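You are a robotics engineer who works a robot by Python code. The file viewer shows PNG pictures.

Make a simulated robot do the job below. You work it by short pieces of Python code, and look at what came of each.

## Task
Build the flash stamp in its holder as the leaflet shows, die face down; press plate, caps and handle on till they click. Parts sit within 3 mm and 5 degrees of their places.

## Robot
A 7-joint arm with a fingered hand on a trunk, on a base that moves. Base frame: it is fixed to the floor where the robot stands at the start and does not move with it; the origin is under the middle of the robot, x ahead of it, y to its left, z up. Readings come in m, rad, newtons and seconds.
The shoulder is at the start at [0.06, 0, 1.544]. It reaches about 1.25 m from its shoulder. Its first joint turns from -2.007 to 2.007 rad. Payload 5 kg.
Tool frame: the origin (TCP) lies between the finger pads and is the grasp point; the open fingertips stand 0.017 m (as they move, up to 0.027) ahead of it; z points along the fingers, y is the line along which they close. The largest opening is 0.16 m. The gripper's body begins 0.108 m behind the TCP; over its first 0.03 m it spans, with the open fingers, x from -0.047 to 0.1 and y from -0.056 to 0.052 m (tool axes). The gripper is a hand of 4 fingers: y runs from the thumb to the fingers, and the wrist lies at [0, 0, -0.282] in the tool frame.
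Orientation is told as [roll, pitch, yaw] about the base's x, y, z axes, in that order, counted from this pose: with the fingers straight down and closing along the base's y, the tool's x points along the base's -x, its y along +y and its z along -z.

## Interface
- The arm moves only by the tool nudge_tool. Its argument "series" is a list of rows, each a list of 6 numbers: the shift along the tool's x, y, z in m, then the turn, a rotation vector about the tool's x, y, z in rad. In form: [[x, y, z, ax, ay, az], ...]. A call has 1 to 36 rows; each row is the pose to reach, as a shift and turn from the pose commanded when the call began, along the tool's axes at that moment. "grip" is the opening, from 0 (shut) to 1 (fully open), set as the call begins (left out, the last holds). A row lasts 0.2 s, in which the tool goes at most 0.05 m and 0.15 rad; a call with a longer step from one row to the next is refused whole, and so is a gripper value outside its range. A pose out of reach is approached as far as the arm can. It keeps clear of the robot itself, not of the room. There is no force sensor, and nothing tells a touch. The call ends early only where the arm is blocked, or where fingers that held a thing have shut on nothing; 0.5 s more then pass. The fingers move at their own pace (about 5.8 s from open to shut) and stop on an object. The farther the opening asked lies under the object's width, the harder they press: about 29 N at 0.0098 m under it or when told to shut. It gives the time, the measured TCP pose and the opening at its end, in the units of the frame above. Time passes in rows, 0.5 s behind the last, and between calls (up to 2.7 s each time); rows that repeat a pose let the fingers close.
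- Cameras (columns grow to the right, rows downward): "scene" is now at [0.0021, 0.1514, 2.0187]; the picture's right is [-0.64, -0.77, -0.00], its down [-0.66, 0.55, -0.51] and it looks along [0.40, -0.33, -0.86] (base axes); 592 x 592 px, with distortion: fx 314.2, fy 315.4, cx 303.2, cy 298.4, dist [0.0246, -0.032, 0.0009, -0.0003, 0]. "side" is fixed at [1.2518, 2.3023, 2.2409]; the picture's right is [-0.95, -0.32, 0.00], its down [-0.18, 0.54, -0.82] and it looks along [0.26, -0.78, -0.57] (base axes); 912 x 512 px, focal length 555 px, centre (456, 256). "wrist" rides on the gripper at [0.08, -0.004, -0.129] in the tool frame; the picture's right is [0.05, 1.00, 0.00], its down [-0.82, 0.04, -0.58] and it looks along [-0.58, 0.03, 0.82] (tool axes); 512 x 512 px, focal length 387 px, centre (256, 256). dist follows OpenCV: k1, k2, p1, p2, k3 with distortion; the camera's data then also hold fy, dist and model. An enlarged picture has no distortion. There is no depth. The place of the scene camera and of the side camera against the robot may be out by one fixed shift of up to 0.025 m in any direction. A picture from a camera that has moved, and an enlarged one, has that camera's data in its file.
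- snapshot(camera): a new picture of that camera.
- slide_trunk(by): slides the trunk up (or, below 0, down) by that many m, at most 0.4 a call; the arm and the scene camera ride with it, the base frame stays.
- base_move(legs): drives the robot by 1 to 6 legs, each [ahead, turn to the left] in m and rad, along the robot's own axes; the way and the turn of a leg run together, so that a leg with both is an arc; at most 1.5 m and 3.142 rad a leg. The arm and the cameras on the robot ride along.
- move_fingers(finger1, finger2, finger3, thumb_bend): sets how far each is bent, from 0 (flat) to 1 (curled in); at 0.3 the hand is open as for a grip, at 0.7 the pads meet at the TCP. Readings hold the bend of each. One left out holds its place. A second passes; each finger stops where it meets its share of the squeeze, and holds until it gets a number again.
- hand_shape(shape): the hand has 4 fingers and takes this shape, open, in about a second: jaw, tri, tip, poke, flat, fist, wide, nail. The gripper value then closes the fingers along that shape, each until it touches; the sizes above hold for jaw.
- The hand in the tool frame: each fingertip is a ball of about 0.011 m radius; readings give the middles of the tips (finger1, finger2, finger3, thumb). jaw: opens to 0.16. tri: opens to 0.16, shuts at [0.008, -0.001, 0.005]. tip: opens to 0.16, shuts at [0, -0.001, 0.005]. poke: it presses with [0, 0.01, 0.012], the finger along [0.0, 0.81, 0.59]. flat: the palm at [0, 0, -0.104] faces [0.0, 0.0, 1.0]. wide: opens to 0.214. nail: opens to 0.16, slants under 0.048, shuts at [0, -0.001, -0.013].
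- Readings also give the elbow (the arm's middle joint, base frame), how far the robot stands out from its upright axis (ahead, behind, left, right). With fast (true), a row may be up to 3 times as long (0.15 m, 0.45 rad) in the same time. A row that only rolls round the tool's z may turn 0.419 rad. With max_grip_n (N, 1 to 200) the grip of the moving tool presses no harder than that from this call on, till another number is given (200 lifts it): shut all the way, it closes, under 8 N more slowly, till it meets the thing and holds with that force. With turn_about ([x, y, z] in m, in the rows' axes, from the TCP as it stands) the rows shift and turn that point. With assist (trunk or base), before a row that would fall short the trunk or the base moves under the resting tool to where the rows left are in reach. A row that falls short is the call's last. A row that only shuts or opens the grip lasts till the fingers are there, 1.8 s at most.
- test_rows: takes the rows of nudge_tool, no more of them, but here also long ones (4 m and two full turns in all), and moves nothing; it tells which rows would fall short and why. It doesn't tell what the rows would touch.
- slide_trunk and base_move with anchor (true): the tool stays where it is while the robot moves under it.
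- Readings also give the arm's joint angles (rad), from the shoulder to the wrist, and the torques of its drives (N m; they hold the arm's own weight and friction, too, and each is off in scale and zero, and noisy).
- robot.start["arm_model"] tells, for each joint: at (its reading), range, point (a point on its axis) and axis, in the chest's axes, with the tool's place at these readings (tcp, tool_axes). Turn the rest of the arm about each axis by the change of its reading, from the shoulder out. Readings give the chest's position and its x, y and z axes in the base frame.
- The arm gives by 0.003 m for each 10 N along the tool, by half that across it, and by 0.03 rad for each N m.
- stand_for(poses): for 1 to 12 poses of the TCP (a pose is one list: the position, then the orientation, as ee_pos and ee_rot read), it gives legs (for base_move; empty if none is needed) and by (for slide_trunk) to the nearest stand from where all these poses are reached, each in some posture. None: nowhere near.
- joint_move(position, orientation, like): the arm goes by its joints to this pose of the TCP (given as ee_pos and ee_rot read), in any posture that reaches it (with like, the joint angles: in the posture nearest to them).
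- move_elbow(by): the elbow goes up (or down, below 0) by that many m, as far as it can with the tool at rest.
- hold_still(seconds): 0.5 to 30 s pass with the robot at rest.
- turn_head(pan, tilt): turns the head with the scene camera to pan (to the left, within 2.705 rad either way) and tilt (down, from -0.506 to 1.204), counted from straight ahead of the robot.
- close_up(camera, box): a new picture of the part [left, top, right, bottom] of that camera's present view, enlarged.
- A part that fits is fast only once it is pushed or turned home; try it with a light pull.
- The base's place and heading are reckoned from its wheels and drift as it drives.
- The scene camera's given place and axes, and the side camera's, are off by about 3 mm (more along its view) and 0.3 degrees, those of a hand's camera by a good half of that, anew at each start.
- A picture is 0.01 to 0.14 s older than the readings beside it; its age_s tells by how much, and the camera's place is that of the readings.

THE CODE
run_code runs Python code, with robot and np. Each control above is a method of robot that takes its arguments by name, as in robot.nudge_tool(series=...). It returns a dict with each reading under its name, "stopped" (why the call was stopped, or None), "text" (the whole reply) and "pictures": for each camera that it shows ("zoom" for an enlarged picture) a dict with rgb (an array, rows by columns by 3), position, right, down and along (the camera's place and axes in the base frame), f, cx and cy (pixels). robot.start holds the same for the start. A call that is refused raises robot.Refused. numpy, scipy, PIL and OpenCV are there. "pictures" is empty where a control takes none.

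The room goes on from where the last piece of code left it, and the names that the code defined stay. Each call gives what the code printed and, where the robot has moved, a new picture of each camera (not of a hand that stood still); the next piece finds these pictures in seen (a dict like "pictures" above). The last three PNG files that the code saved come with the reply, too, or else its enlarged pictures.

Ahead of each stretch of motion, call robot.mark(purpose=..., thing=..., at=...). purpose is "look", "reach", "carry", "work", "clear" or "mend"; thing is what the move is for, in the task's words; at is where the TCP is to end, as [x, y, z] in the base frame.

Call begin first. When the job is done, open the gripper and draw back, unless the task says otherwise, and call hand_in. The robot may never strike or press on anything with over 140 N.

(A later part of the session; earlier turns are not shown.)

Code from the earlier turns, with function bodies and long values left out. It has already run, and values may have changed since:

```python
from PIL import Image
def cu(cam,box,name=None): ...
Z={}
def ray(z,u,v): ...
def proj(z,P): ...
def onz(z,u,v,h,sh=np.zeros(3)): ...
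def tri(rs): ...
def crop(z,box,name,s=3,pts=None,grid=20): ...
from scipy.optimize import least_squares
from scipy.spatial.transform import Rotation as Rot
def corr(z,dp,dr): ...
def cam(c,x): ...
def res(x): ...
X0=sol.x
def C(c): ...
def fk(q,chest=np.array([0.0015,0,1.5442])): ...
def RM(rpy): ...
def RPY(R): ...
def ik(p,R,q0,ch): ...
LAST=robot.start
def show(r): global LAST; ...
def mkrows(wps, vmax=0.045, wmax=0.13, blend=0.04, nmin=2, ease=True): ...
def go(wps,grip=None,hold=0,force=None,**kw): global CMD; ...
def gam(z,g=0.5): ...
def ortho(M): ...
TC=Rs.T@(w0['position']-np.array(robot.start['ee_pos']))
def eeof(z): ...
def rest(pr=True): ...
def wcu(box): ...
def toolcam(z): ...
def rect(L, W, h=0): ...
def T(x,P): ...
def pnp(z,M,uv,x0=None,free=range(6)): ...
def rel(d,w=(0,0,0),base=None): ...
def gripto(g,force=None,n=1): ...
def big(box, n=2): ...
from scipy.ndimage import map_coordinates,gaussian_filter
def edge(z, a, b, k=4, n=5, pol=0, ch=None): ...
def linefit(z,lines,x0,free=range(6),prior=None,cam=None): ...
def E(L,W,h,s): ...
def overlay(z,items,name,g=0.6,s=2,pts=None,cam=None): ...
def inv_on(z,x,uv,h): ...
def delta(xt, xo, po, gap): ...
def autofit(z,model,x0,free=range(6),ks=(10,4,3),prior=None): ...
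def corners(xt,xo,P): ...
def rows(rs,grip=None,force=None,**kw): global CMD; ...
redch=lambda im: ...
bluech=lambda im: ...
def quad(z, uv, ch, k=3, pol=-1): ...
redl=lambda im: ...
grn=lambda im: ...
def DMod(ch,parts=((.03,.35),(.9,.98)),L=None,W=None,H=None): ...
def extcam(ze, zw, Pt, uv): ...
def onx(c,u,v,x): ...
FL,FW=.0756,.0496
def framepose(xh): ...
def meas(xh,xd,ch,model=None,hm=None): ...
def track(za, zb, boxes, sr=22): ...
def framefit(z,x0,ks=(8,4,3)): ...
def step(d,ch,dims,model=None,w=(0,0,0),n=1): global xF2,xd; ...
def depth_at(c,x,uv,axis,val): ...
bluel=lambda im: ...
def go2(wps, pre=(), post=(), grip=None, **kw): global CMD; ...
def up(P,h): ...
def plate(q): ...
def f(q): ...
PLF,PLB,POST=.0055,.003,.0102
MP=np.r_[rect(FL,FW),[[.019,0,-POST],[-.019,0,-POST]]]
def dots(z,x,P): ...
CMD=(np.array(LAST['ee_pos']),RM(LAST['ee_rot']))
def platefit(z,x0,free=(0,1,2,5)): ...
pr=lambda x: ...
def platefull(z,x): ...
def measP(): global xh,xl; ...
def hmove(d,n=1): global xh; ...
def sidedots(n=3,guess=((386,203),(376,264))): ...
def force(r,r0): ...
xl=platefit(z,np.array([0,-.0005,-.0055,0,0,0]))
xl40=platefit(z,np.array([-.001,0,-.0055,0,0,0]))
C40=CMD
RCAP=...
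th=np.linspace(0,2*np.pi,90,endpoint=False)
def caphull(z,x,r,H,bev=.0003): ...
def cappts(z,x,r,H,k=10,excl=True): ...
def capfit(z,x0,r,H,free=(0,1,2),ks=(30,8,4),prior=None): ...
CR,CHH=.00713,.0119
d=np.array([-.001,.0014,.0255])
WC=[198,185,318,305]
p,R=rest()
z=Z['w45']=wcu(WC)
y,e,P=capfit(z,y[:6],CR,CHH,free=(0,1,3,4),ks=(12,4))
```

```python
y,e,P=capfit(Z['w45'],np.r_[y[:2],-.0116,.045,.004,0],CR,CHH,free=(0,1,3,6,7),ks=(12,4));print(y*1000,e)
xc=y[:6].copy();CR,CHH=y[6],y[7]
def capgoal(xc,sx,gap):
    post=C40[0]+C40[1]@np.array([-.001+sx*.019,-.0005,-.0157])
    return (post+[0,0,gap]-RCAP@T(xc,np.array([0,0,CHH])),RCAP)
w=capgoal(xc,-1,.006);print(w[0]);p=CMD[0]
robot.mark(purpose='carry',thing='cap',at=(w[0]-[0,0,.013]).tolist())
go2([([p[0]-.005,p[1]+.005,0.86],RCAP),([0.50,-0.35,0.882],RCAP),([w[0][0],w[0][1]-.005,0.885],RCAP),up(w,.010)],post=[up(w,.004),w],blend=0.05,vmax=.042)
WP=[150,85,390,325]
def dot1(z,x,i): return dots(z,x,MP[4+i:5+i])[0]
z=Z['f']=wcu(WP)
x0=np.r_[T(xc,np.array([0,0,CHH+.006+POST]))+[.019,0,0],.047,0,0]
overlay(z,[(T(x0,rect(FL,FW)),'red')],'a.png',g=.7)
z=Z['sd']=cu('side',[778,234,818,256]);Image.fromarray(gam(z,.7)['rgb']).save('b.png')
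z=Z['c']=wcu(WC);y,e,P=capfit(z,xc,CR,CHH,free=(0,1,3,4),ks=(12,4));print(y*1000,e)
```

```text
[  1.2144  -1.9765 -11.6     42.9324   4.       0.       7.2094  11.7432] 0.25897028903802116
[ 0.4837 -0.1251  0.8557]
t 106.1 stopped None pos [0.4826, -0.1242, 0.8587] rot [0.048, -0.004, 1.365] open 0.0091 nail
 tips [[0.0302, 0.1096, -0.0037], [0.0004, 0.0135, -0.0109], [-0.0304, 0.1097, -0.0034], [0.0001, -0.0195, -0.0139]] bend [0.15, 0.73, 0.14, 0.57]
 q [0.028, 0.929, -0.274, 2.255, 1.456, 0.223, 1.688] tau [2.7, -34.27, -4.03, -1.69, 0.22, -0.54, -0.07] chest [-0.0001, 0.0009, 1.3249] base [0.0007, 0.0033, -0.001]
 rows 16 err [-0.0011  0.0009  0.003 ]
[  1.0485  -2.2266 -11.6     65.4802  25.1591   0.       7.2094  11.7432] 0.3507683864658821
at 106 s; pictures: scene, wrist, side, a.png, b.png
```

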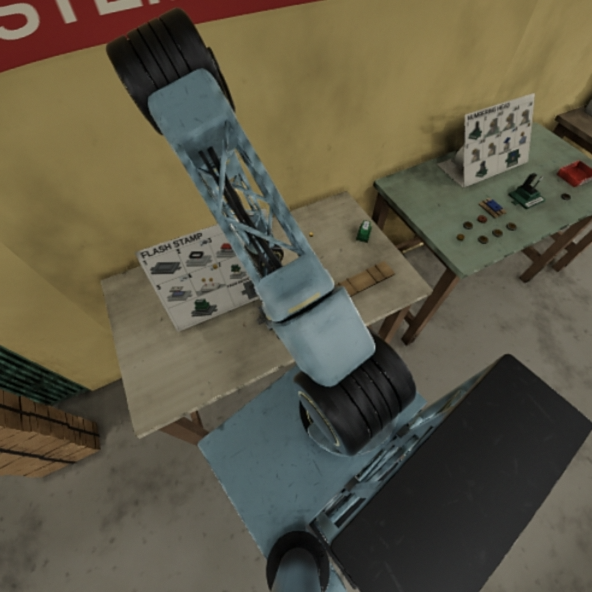

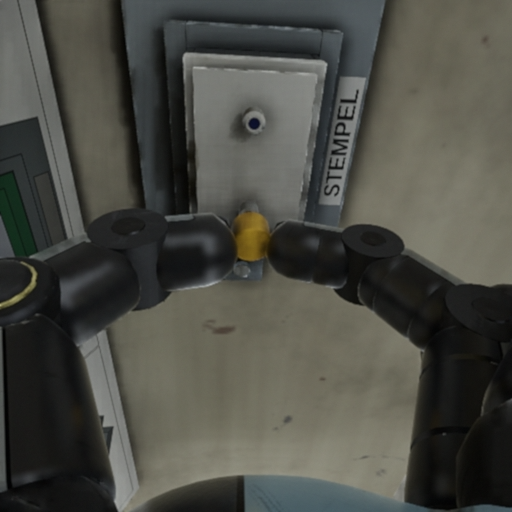

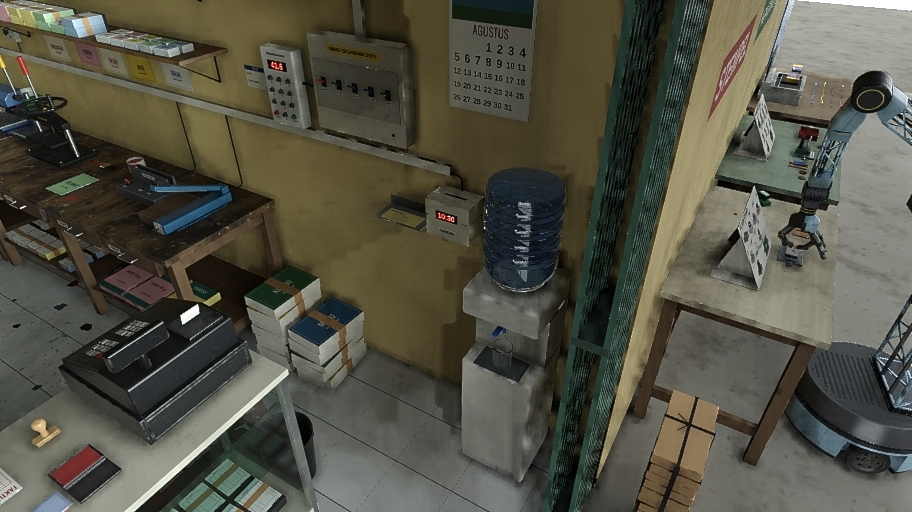

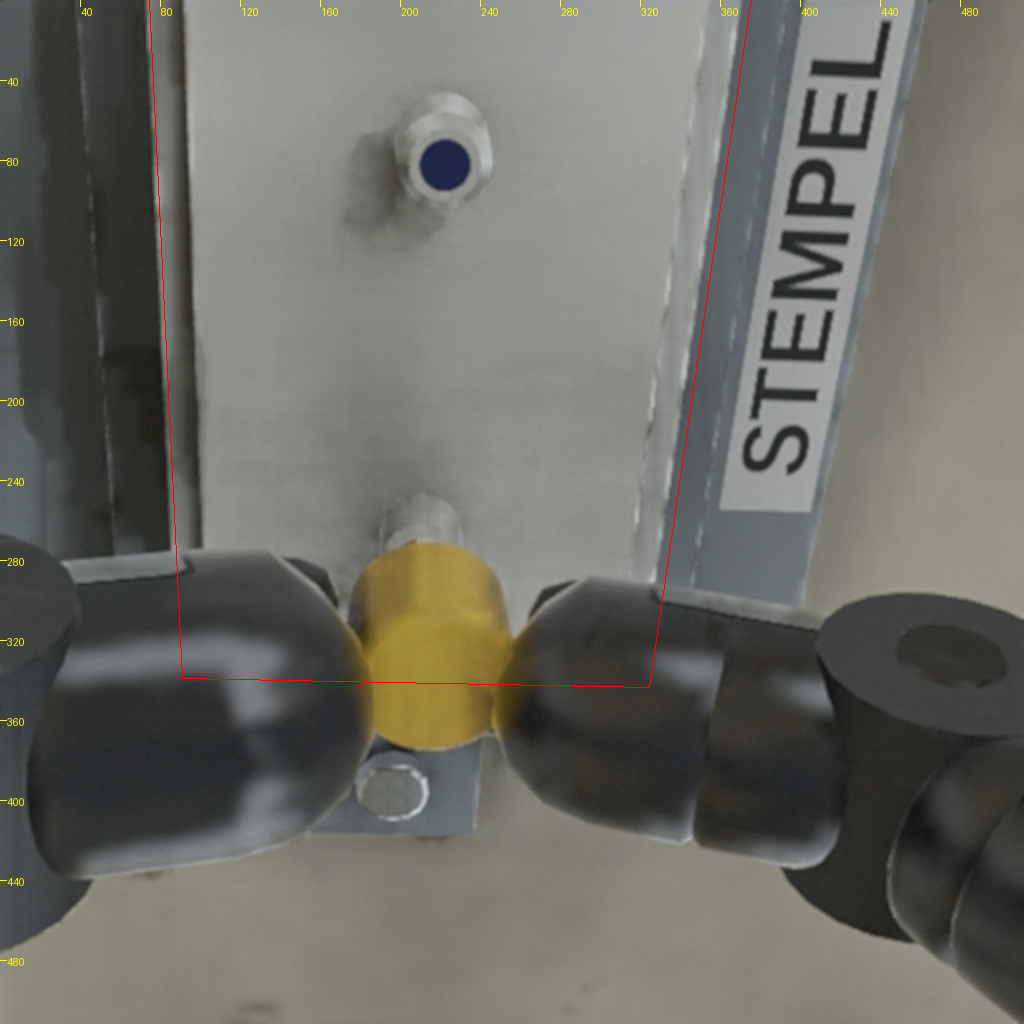

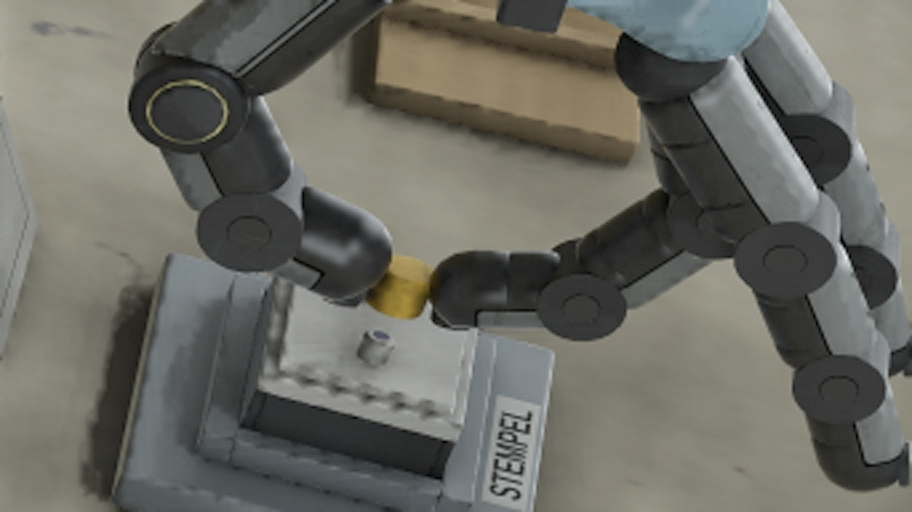

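```python
PM=[(E(FL,FW,.0004,'L'),.03,.36,0),(E(FL,FW,.0004,'R'),.03,.36,0),(E(FL,FW,.0057,'T'),.08,.92,0),(E(FL,FW,.0004,'L'),.86,.97,0),(E(FL,FW,.0004,'R'),.86,.97,0)]
# post spacing and height from earlier pictures, with the plate's pose taken from its edges
L=[]
for k,x0 in[('w31',[.0007,-.0014,.0459,.003,.003,.0015]),('w32',[.0001,.0013,.0142,.004,0,.002]),('w35',[-.0005,-.0014,.0189,.032,0,-.004]),('w36',[0,-.0007,-.0054,.032,0,.006]),('w38',[-.0001,.0003,-.0045,.034,0,.002]),('w40',list(xl40))]:
    z=Z[k];m=PM+[(E(FL,FW,.0003,'B'),.01,.05,0),(E(FL,FW,.0003,'B'),.95,.99,0)]
    x,e,_=autofit(z,m,x0,free=[0,1,2,5],ks=(3,3));D=dots(z,x,MP[4:]);print(k,x,round(e,2),inv_on(z,x,D,-POST)[:,:2].ravel()*1000)
```

```text
w31 [ 0.0011 -0.0015  0.0446  0.003   0.003   0.0029] 0.23 [ 19.0885  -0.0224 -18.6549   0.016 ]
w32 [0.0005 0.0011 0.0132 0.004  0.     0.0033] 0.3 [ 19.0414   0.0251 -18.6871   0.0825]
w35 [ 0.0001 -0.0014  0.0177  0.032   0.     -0.0036] 0.52 [ 18.9858  -0.0411 -18.6849  -0.026 ]
w36 [ 0.0005 -0.0008 -0.0063  0.032   0.      0.0057] 0.48 [ 19.0177   0.0033 -18.6755   0.0018]
w38 [ 0.0003  0.0004 -0.0053  0.034   0.      0.0039] 0.68 [ 19.0425  -0.1762 -18.6707  -0.1089]
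w40 [-0.0014 -0.0002 -0.0069  0.      0.     -0.006 ] 0.56 [ 19.0142  -0.097  -18.6708  -0.1318]
at 106 s; pictures: none, as the robot has not moved
```

```python
POST=.00995;PS=.01886
MP=np.r_[rect(FL,FW),[[PS,0,-POST],[-PS,0,-POST]]]
Z['sdref']=Z['sd']
def sidecam(ze,xp,i,uv):
    # side camera in the plate's frame (x toward wrist camera, z down), centred on post i's dot
    Rw=RM([0,0,1.36]);c=corr(ze,X0[:3]+X0[3:6],X0[6:9]);c['position']=Rw.T@(c['position']-np.array([.4826,-.1407,.838]))
    for k in('right','down','along'):c[k]=Rw.T@c[k]
    dd=uv-proj(c,MP[4+i])[0];c['cx']+=dd[0];c['cy']+=dd[1];return c
from scipy.spatial import ConvexHull
def cyl(r,H):
    c=np.c_[np.cos(th),np.sin(th),0*th];return np.r_[c*(r-.0003),c*r+[0,0,.0003],c*r+[0,0,H]]
def sidepts(ze,q):
    # yellow outline's top and bottom arcs in the side picture
    h=ConvexHull(q);V=q[h.vertices];V=np.r_[V,V[:1]];L=np.r_[0,np.cumsum(np.linalg.norm(np.diff(V,axis=0),axis=1))]
    s=np.linspace(0,L[-1],50,endpoint=False);P=np.c_[np.interp(s,L,V[:,0]),np.interp(s,L,V[:,1])]
    t=np.roll(P,-1,0)-np.roll(P,1,0);t/=np.linalg.norm(t,axis=1)[:,None];n=np.c_[t[:,1],-t[:,0]]
    if ((P-P.mean(0))*n).sum()<0:n=-n
    im=ze['rgb'].astype(float);g=im[...,0]-im[...,2];ss=np.arange(-10,10,.25);out=[]
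    for p,nn in zip(P,n):
        if abs(nn@[-.25,.97])<.72: continue
        Q=p+ss[:,None]*nn-.5;pr=map_coordinates(g,[Q[:,1],Q[:,0]],order=1);gr=-gaussian_filter(pr,5,order=1);j=np.argmax(gr[8:-8])+8;out.append(p+ss[j]*nn)
    return np.array(out)
def relpose(xt,xo):
    Ri=Rot.from_rotvec(xt[3:6]).inv();return np.r_[Ri.apply(xo[:3]-xt[:3]),(Ri*Rot.from_rotvec(xo[3:6])).as_rotvec()]
SB2=[778,234,818,256]
def sdot(z,u,v):
    im=z['rgb'].astype(float);b=gaussian_filter((im[...,2]-im[...,0])/(im.sum(2)+30),1)
    s=b[v-12:v+12,u-16:u+16];s=np.clip(s-0.5*s.max(),0,None);yy,xx=np.mgrid[v-12:v+12,u-16:u+16];return np.array([(s*xx).sum()/s.sum()+.5,(s*yy).sum()/s.sum()+.5])
SD=sdot(Z['sd'],381,338);print(SD)
def measC(i,box,model,di):
    global xl,xc
    z=Z['f']=wcu(box)
    for k in(10,4,3):
        D=dot1(z,xl,di) if di is not None else None
        prr=(lambda x:list(((proj(toolcam(z),T(x,MP[4+di]))[0]-D)*3))) if di is not None else None
        xl,e,pts=autofit(z,model,xl,free=[0,1,2,5],ks=(k,),prior=prr)
    print('plate',xl,round(e,2))
    zc=Z['c']=wcu(WC);y,e,P=capfit(zc,xc,CR,CHH,free=(0,1,3),ks=(12,4));xc=y[:6].copy();print('cap',xc*1000,round(e,2))
    ze=Z['sd']=cu('side',SB2);sc=sidecam(ze,xl,1,SD)
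    dv=xc[:3]-TC;dv/=np.linalg.norm(dv);t=0
    for _ in range(3):
        Q=sidepts(ze,proj(sc,T(relpose(xl,xc+np.r_[dv*t,0,0,0]),cyl(CR,CHH))))
        def f(v):
            h=ConvexHull(proj(sc,T(relpose(xl,xc+np.r_[dv*v[0],0,0,0]),cyl(CR,CHH))+[0,v[1],0]));return (Q@h.equations[:,:2].T+h.equations[:,2]).max(1)-v[2]*1000
        s=least_squares(f,[t,0,0],x_scale=.001,loss='soft_l1');t=s.x[0]
    print('side: along ray, y, bias',s.x*1000,round(np.sqrt(np.mean(s.fun**2)),2))
    a=T(relpose(xl,xc),np.array([0,0,CHH]))-MP[4+i];b=T(relpose(xl,xc+np.r_[dv*t,0,0,0]),np.array([0,0,CHH]))-MP[4+i]
    print('cap bottom - post top: wrist',a*1000,'both',b*1000)
    overlay(z,[(T(xl,rect(FL,FW)),'red')],'a.png',g=.7,pts=pts);crop(gam(ze,.7),(280,210,520,420),'b.png',4,pts=Q)
    return a,b
PMB=[(E(FL,FW,.0004,'L'),.03,.68,0),(E(FL,FW,.0004,'R'),.03,.68,0),(E(FL,FW,.0057,'T'),.08,.92,0)]
xl=x0+[0,-.001,.002,0,0,0]
a,b=measC(1,[150,35,370,255],PMB,0)
```

```text
[380.8022 335.5745]
plate [-0.0097 -0.0038  0.0154  0.      0.      0.0668  0.     -0.001   0.002   0.      0.      0.    ] 2.15
cap [  1.1977  -2.2432 -11.6     62.7607   4.       0.    ] 0.4
side: along ray, y, bias [-0.4375  1.1269  2.2302] 4.68
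cap bottom - post top: wrist [29.8332  0.0739 -5.3536] both [30.0743  0.0496 -5.7178]
at 106 s; pictures: a.png, b.png
```

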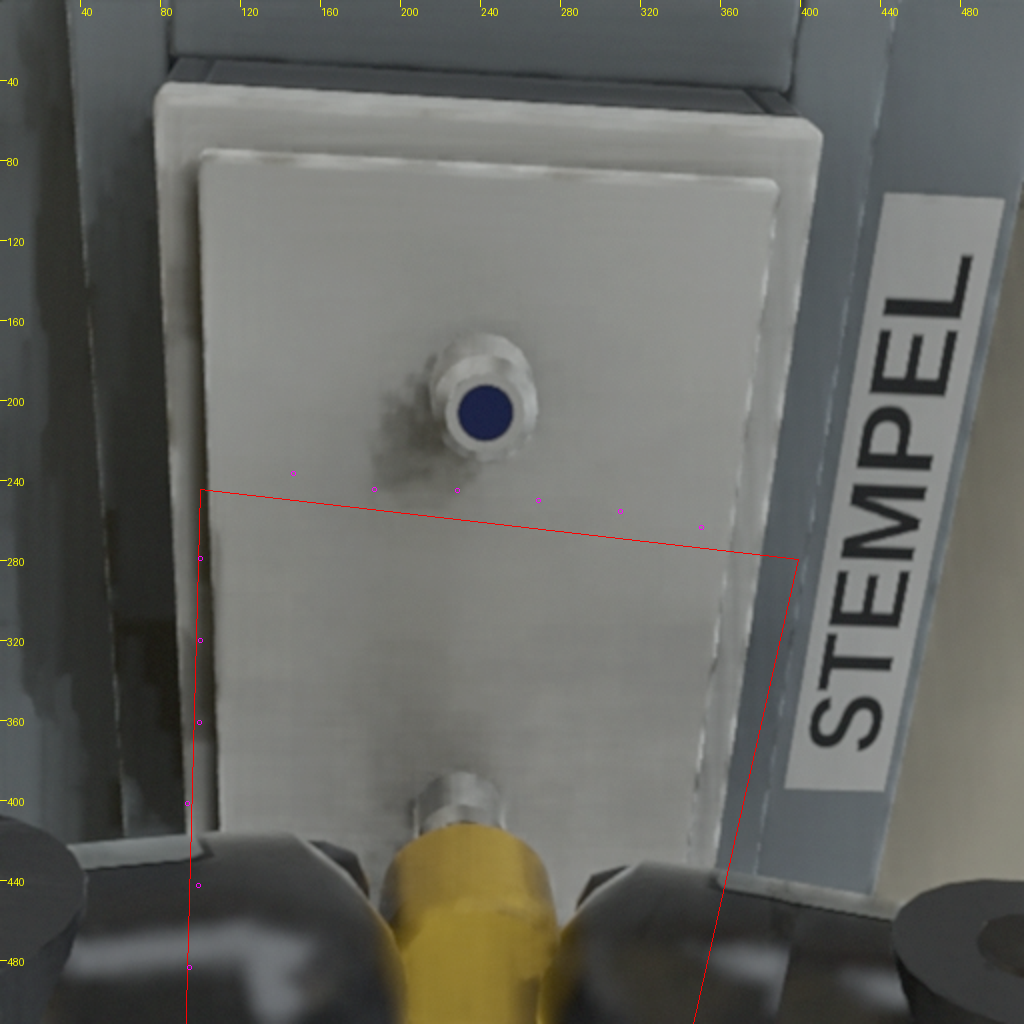

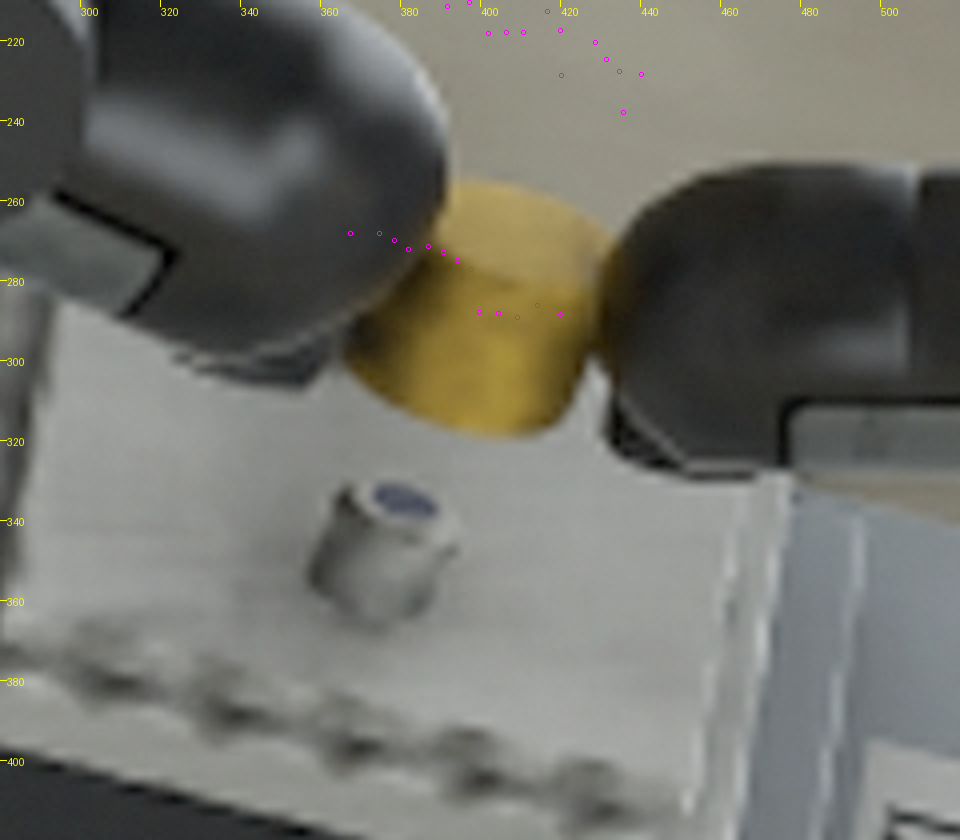

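```python
xl=np.array([.0205,-.0045,.0175,.047,.001,0])
a,b=measC(1,[150,35,370,255],PMB,0)
```

```text
plate [ 0.0205 -0.0039  0.0174  0.047   0.001   0.0049] 0.33
cap [  1.1961  -2.2567 -11.6     61.3223   4.       0.    ] 0.42
side: along ray, y, bias [-2.8772  0.1831 -0.1682] 1.79
cap bottom - post top: wrist [-0.3777  0.1866 -7.4038] both [ 1.2168  0.0131 -9.7925]
at 106 s; pictures: a.png, b.png
```

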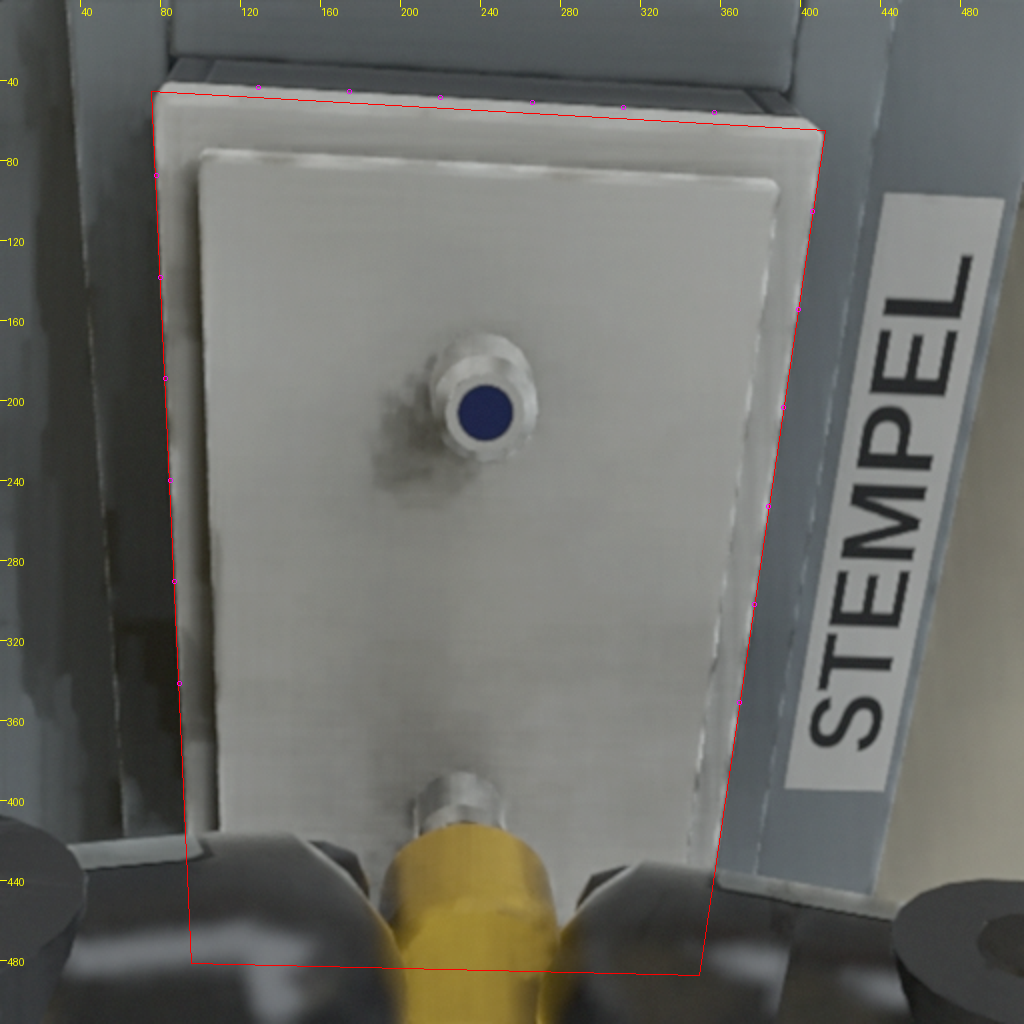

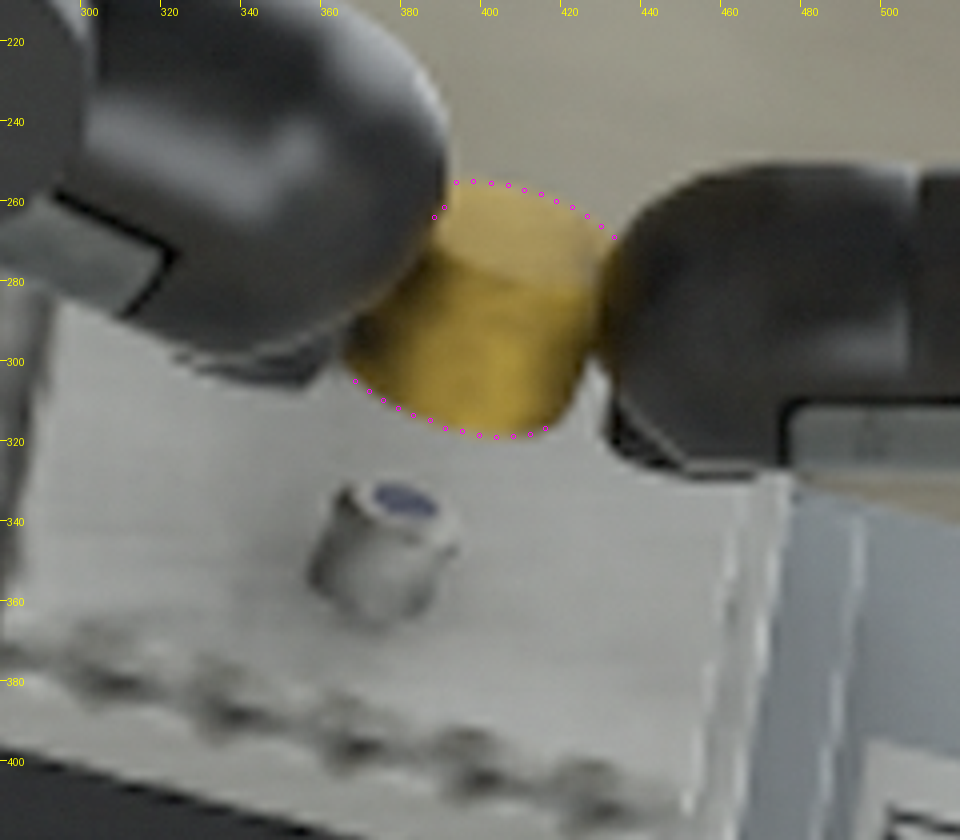

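```python
def shiftcap(t):
    global xc,CR,CHH
    dv=xc[:3]-TC;L=np.linalg.norm(dv);xc=xc+np.r_[dv/L*t,0,0,0];CR*=1+t/L;CHH*=1+t/L;print(xc,CR,CHH)
shiftcap(-.0027)
def pmove(d,n=1):
    global xl
    d=Rot.from_rotvec(xl[3:6]).apply(d);r=rows([d*(i+1)/n for i in range(n)]);xl=xl.copy();xl[:3]-=d;return r
pmove([-.0007,0,.006],3)
a,b=measC(1,[150,35,370,255],PMB,0)
```

```text
[ 0.0027 -0.0023 -0.0138  0.0613  0.004   0.    ] 0.007071926723761693 0.011519214434851882
t 107.2 stopped None pos [0.4836, -0.1243, 0.8497] rot [0.05, -0.002, 1.365] open 0.0091 nail
 tips [[0.0302, 0.1096, -0.0037], [0.0004, 0.0135, -0.0109], [-0.0304, 0.1097, -0.0034], [0.0001, -0.0195, -0.0139]] bend [0.15, 0.73, 0.14, 0.57]
 q [0.044, 0.942, -0.258, 2.248, 1.485, 0.211, 1.656] tau [1.67, -35.26, -2.61, -1.71, 0.1, -0.52, 0.08] chest [-0.0001, 0.0008, 1.3249] base [0.0007, 0.0033, -0.001]
plate [ 0.0205 -0.0031  0.0105  0.047   0.001   0.0053] 0.35
cap [  2.6887  -2.2921 -13.8481  62.4214   4.       0.    ] 0.42
side: along ray, y, bias [0.062  0.1553 0.4251] 1.76
cap bottom - post top: wrist [ 1.1524 -0.4519 -2.9287] both [ 1.1181 -0.4481 -2.8772]
at 107 s; pictures: scene, wrist, side, a.png, b.png
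```

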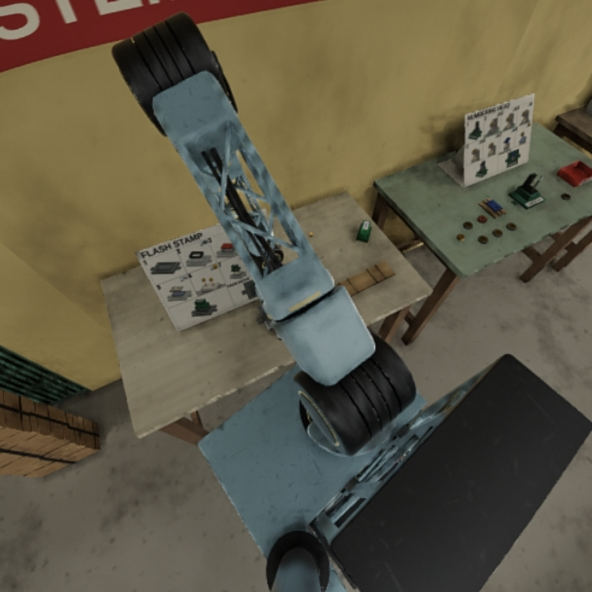

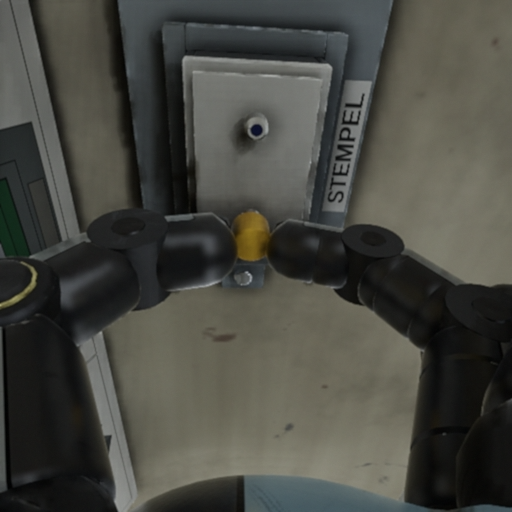

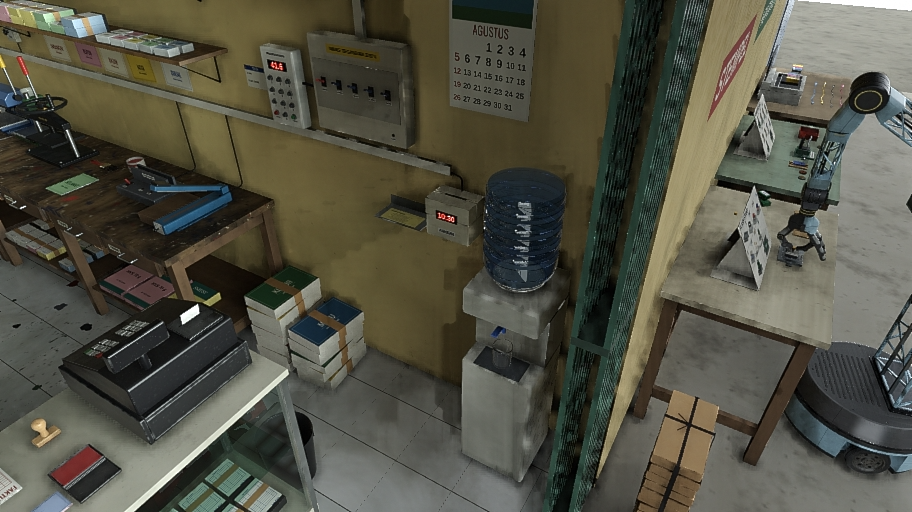

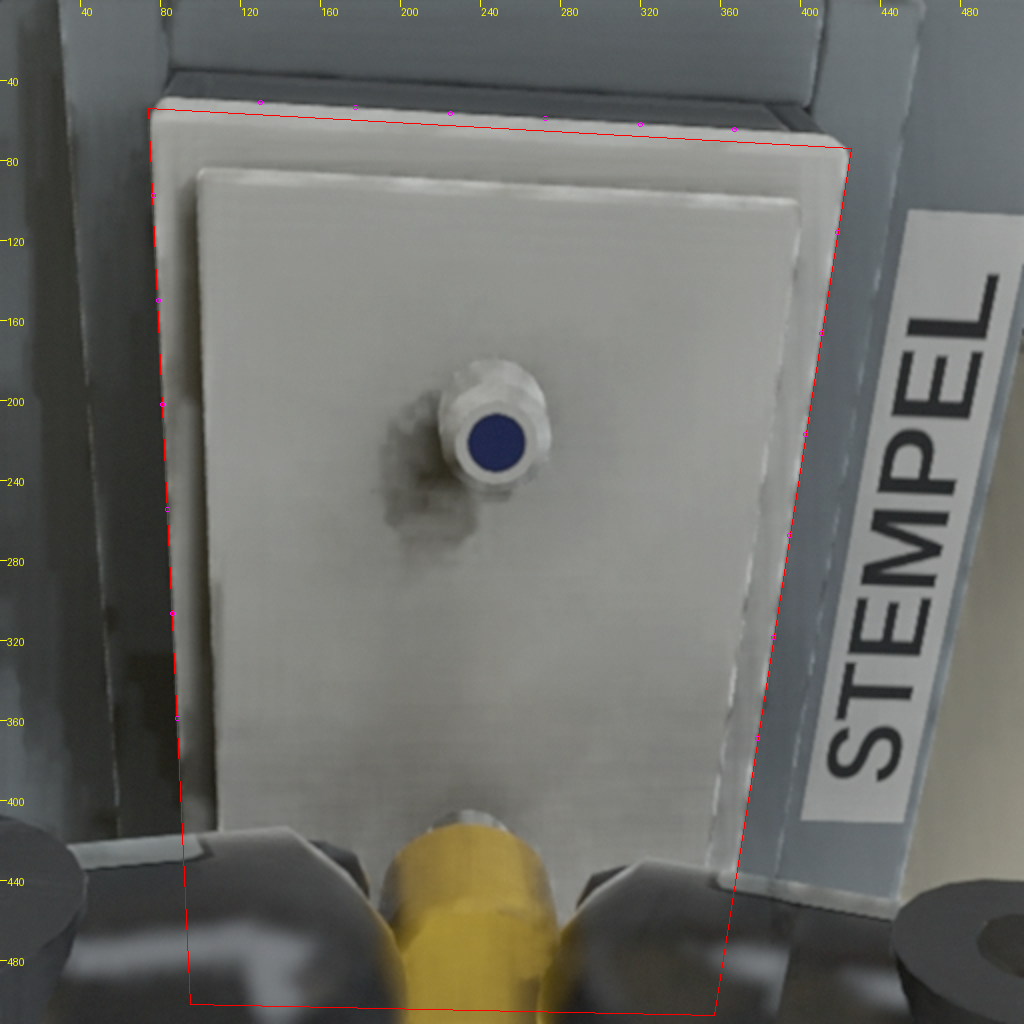

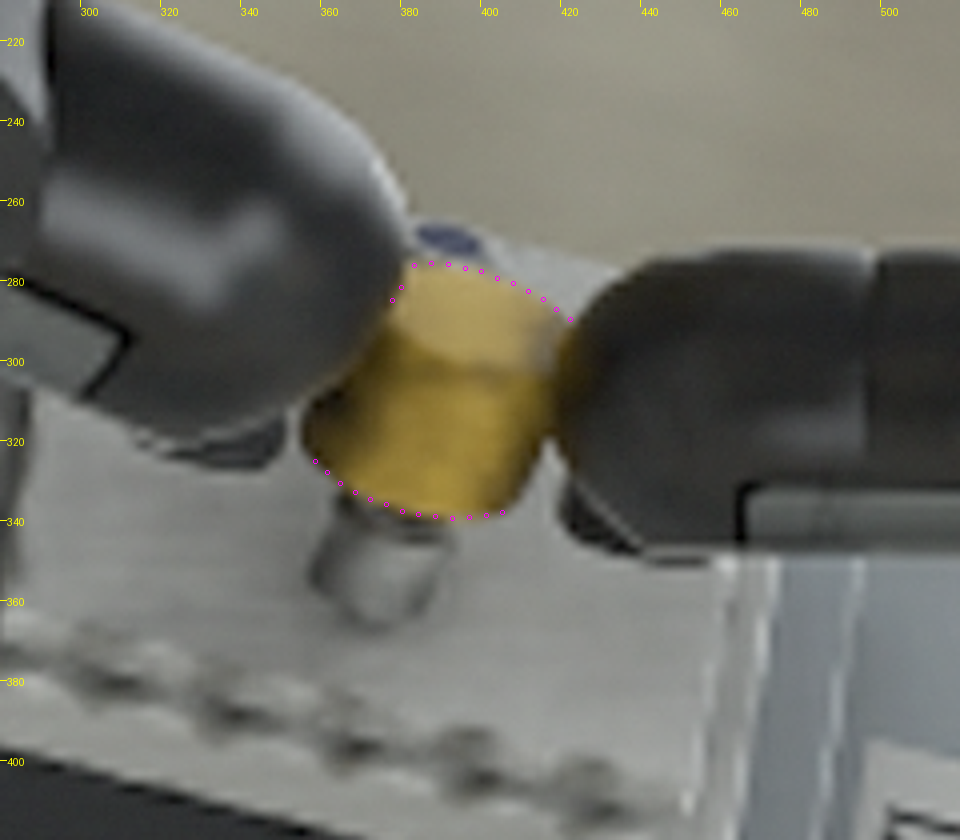

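```python
import inspect
robot.mark(purpose='carry',thing='cap',at=[0.4835,-0.1237,0.840])
r=pmove([-.0007,.0002,.002])
a,b=measC(1,[150,35,370,255],PMB,0)
```

```text
t 107.8 stopped None pos [0.484, -0.124, 0.8474] rot [0.05, -0.003, 1.364] open 0.0091 nail
 tips [[0.0302, 0.1096, -0.0037], [0.0004, 0.0135, -0.0109], [-0.0304, 0.1097, -0.0034], [0.0001, -0.0195, -0.0139]] bend [0.15, 0.73, 0.14, 0.57]
 q [0.047, 0.948, -0.251, 2.244, 1.499, 0.208, 1.644] tau [3.13, -34.21, -3.11, -2.35, 0.21, -0.51, -0.17] chest [-0.0001, 0.0007, 1.3249] base [0.0007, 0.0033, -0.001]
plate [ 0.0211 -0.0027  0.0078  0.047   0.001   0.0045] 0.32
cap [  2.688   -2.2763 -13.8481  62.9364   4.       0.    ] 0.48
side: along ray, y, bias [0.0763 0.0776 0.5285] 1.47
cap bottom - post top: wrist [ 0.5158 -0.7294 -0.2419] both [ 0.4736 -0.7248 -0.1786]
at 108 s; pictures: scene, wrist, side, a.png, b.png
```

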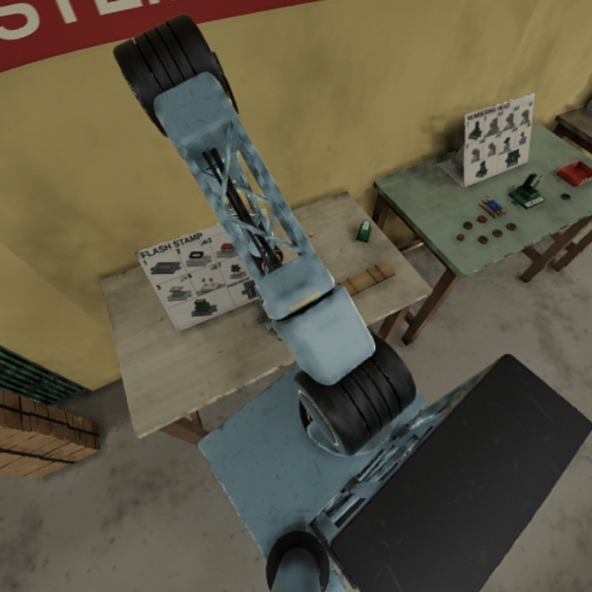

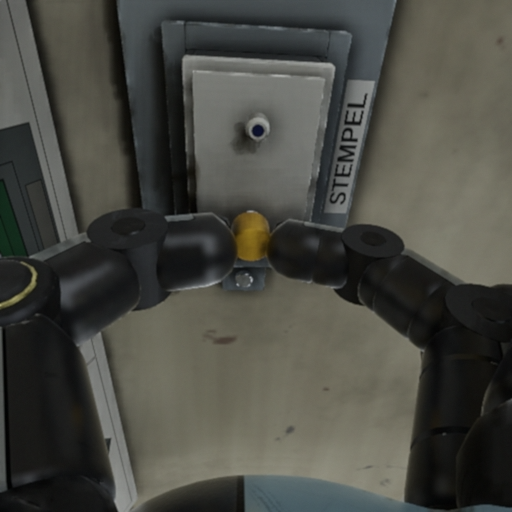

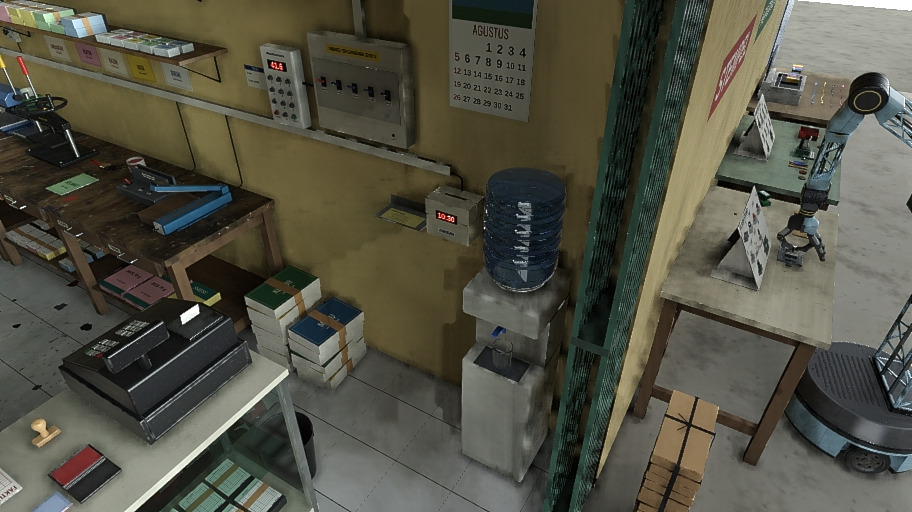

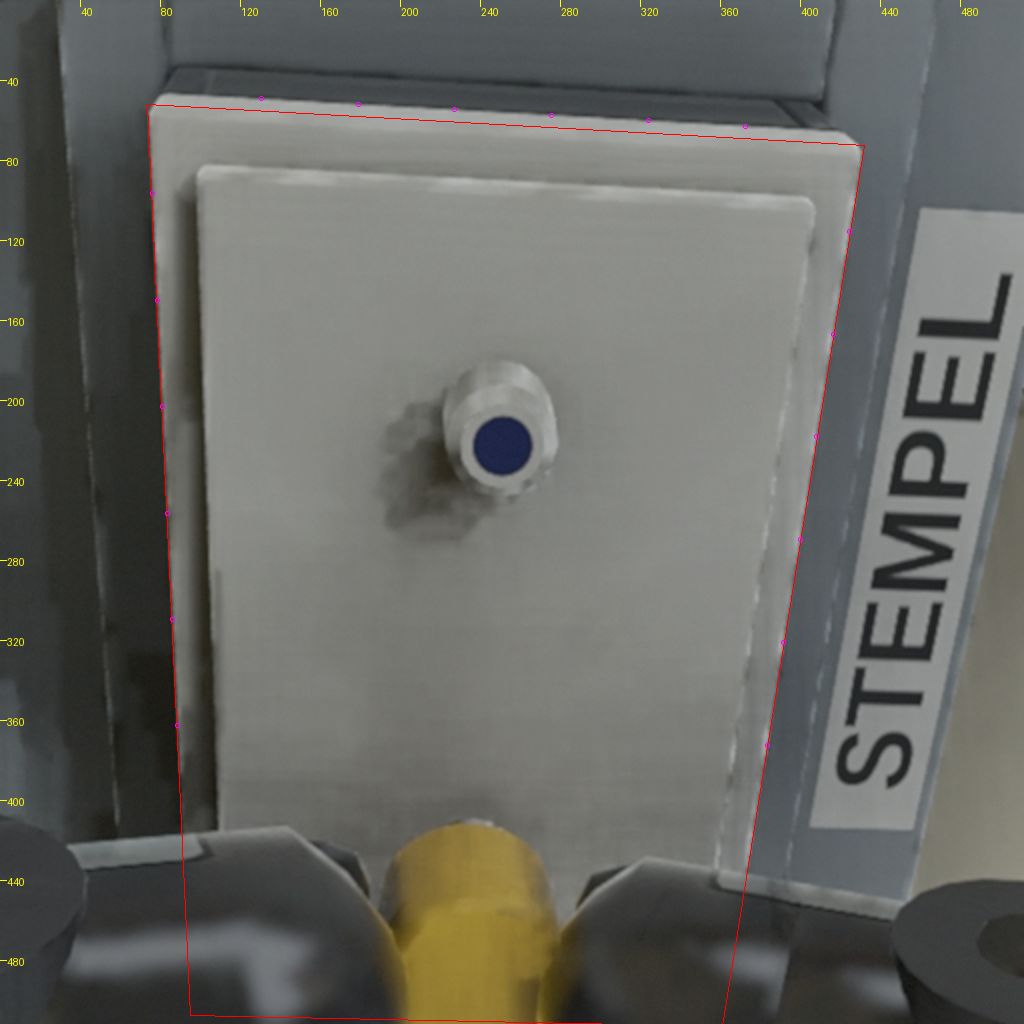

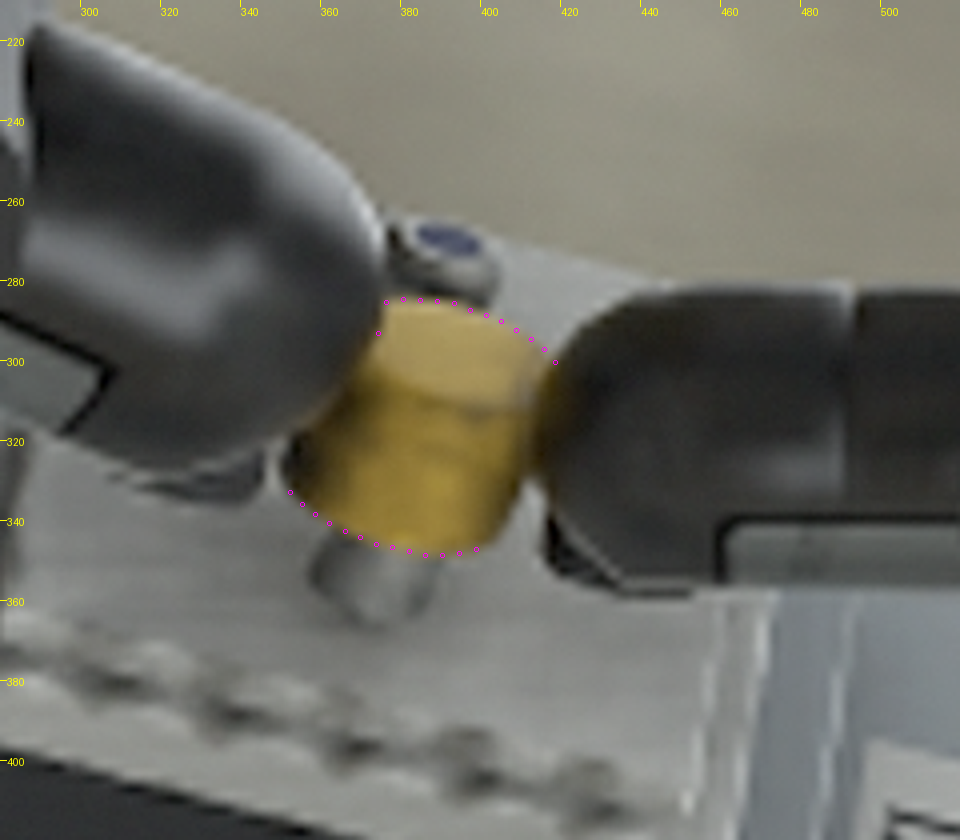

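```python
r0=LAST
r=pmove([-.0004,.0006,.002]);print(force(r,r0))
a,b=measC(1,[150,35,370,255],PMB,0)
```

```text
t 108.2 stopped None pos [0.4827, -0.124, 0.8454] rot [0.05, -0.003, 1.364] open 0.0091 nail
 tips [[0.0302, 0.1096, -0.0037], [0.0004, 0.0135, -0.0109], [-0.0304, 0.1097, -0.0034], [0.0001, -0.0195, -0.0139]] bend [0.15, 0.73, 0.14, 0.57]
 q [0.054, 0.951, -0.246, 2.243, 1.513, 0.204, 1.625] tau [2.84, -35.02, -2.5, -1.01, 0.2, -0.5, -0.16] chest [0.0, 0.0004, 1.3249] base [0.0007, 0.0033, -0.001]
[-1.6043  1.37    3.6593]
plate [ 0.0221 -0.0031  0.0053  0.047   0.001   0.0076] 10.06
cap [  2.0555  -1.5052 -13.8481 152.3241   4.       0.    ] 1.44
side: along ray, y, bias [-1.2238 -0.4313 -0.2947] 0.58
cap bottom - post top: wrist [-1.1217 -0.3565  2.2038] both [-0.4399 -0.4391  1.1909]
at 108 s; pictures: scene, wrist, side, a.png, b.png
```

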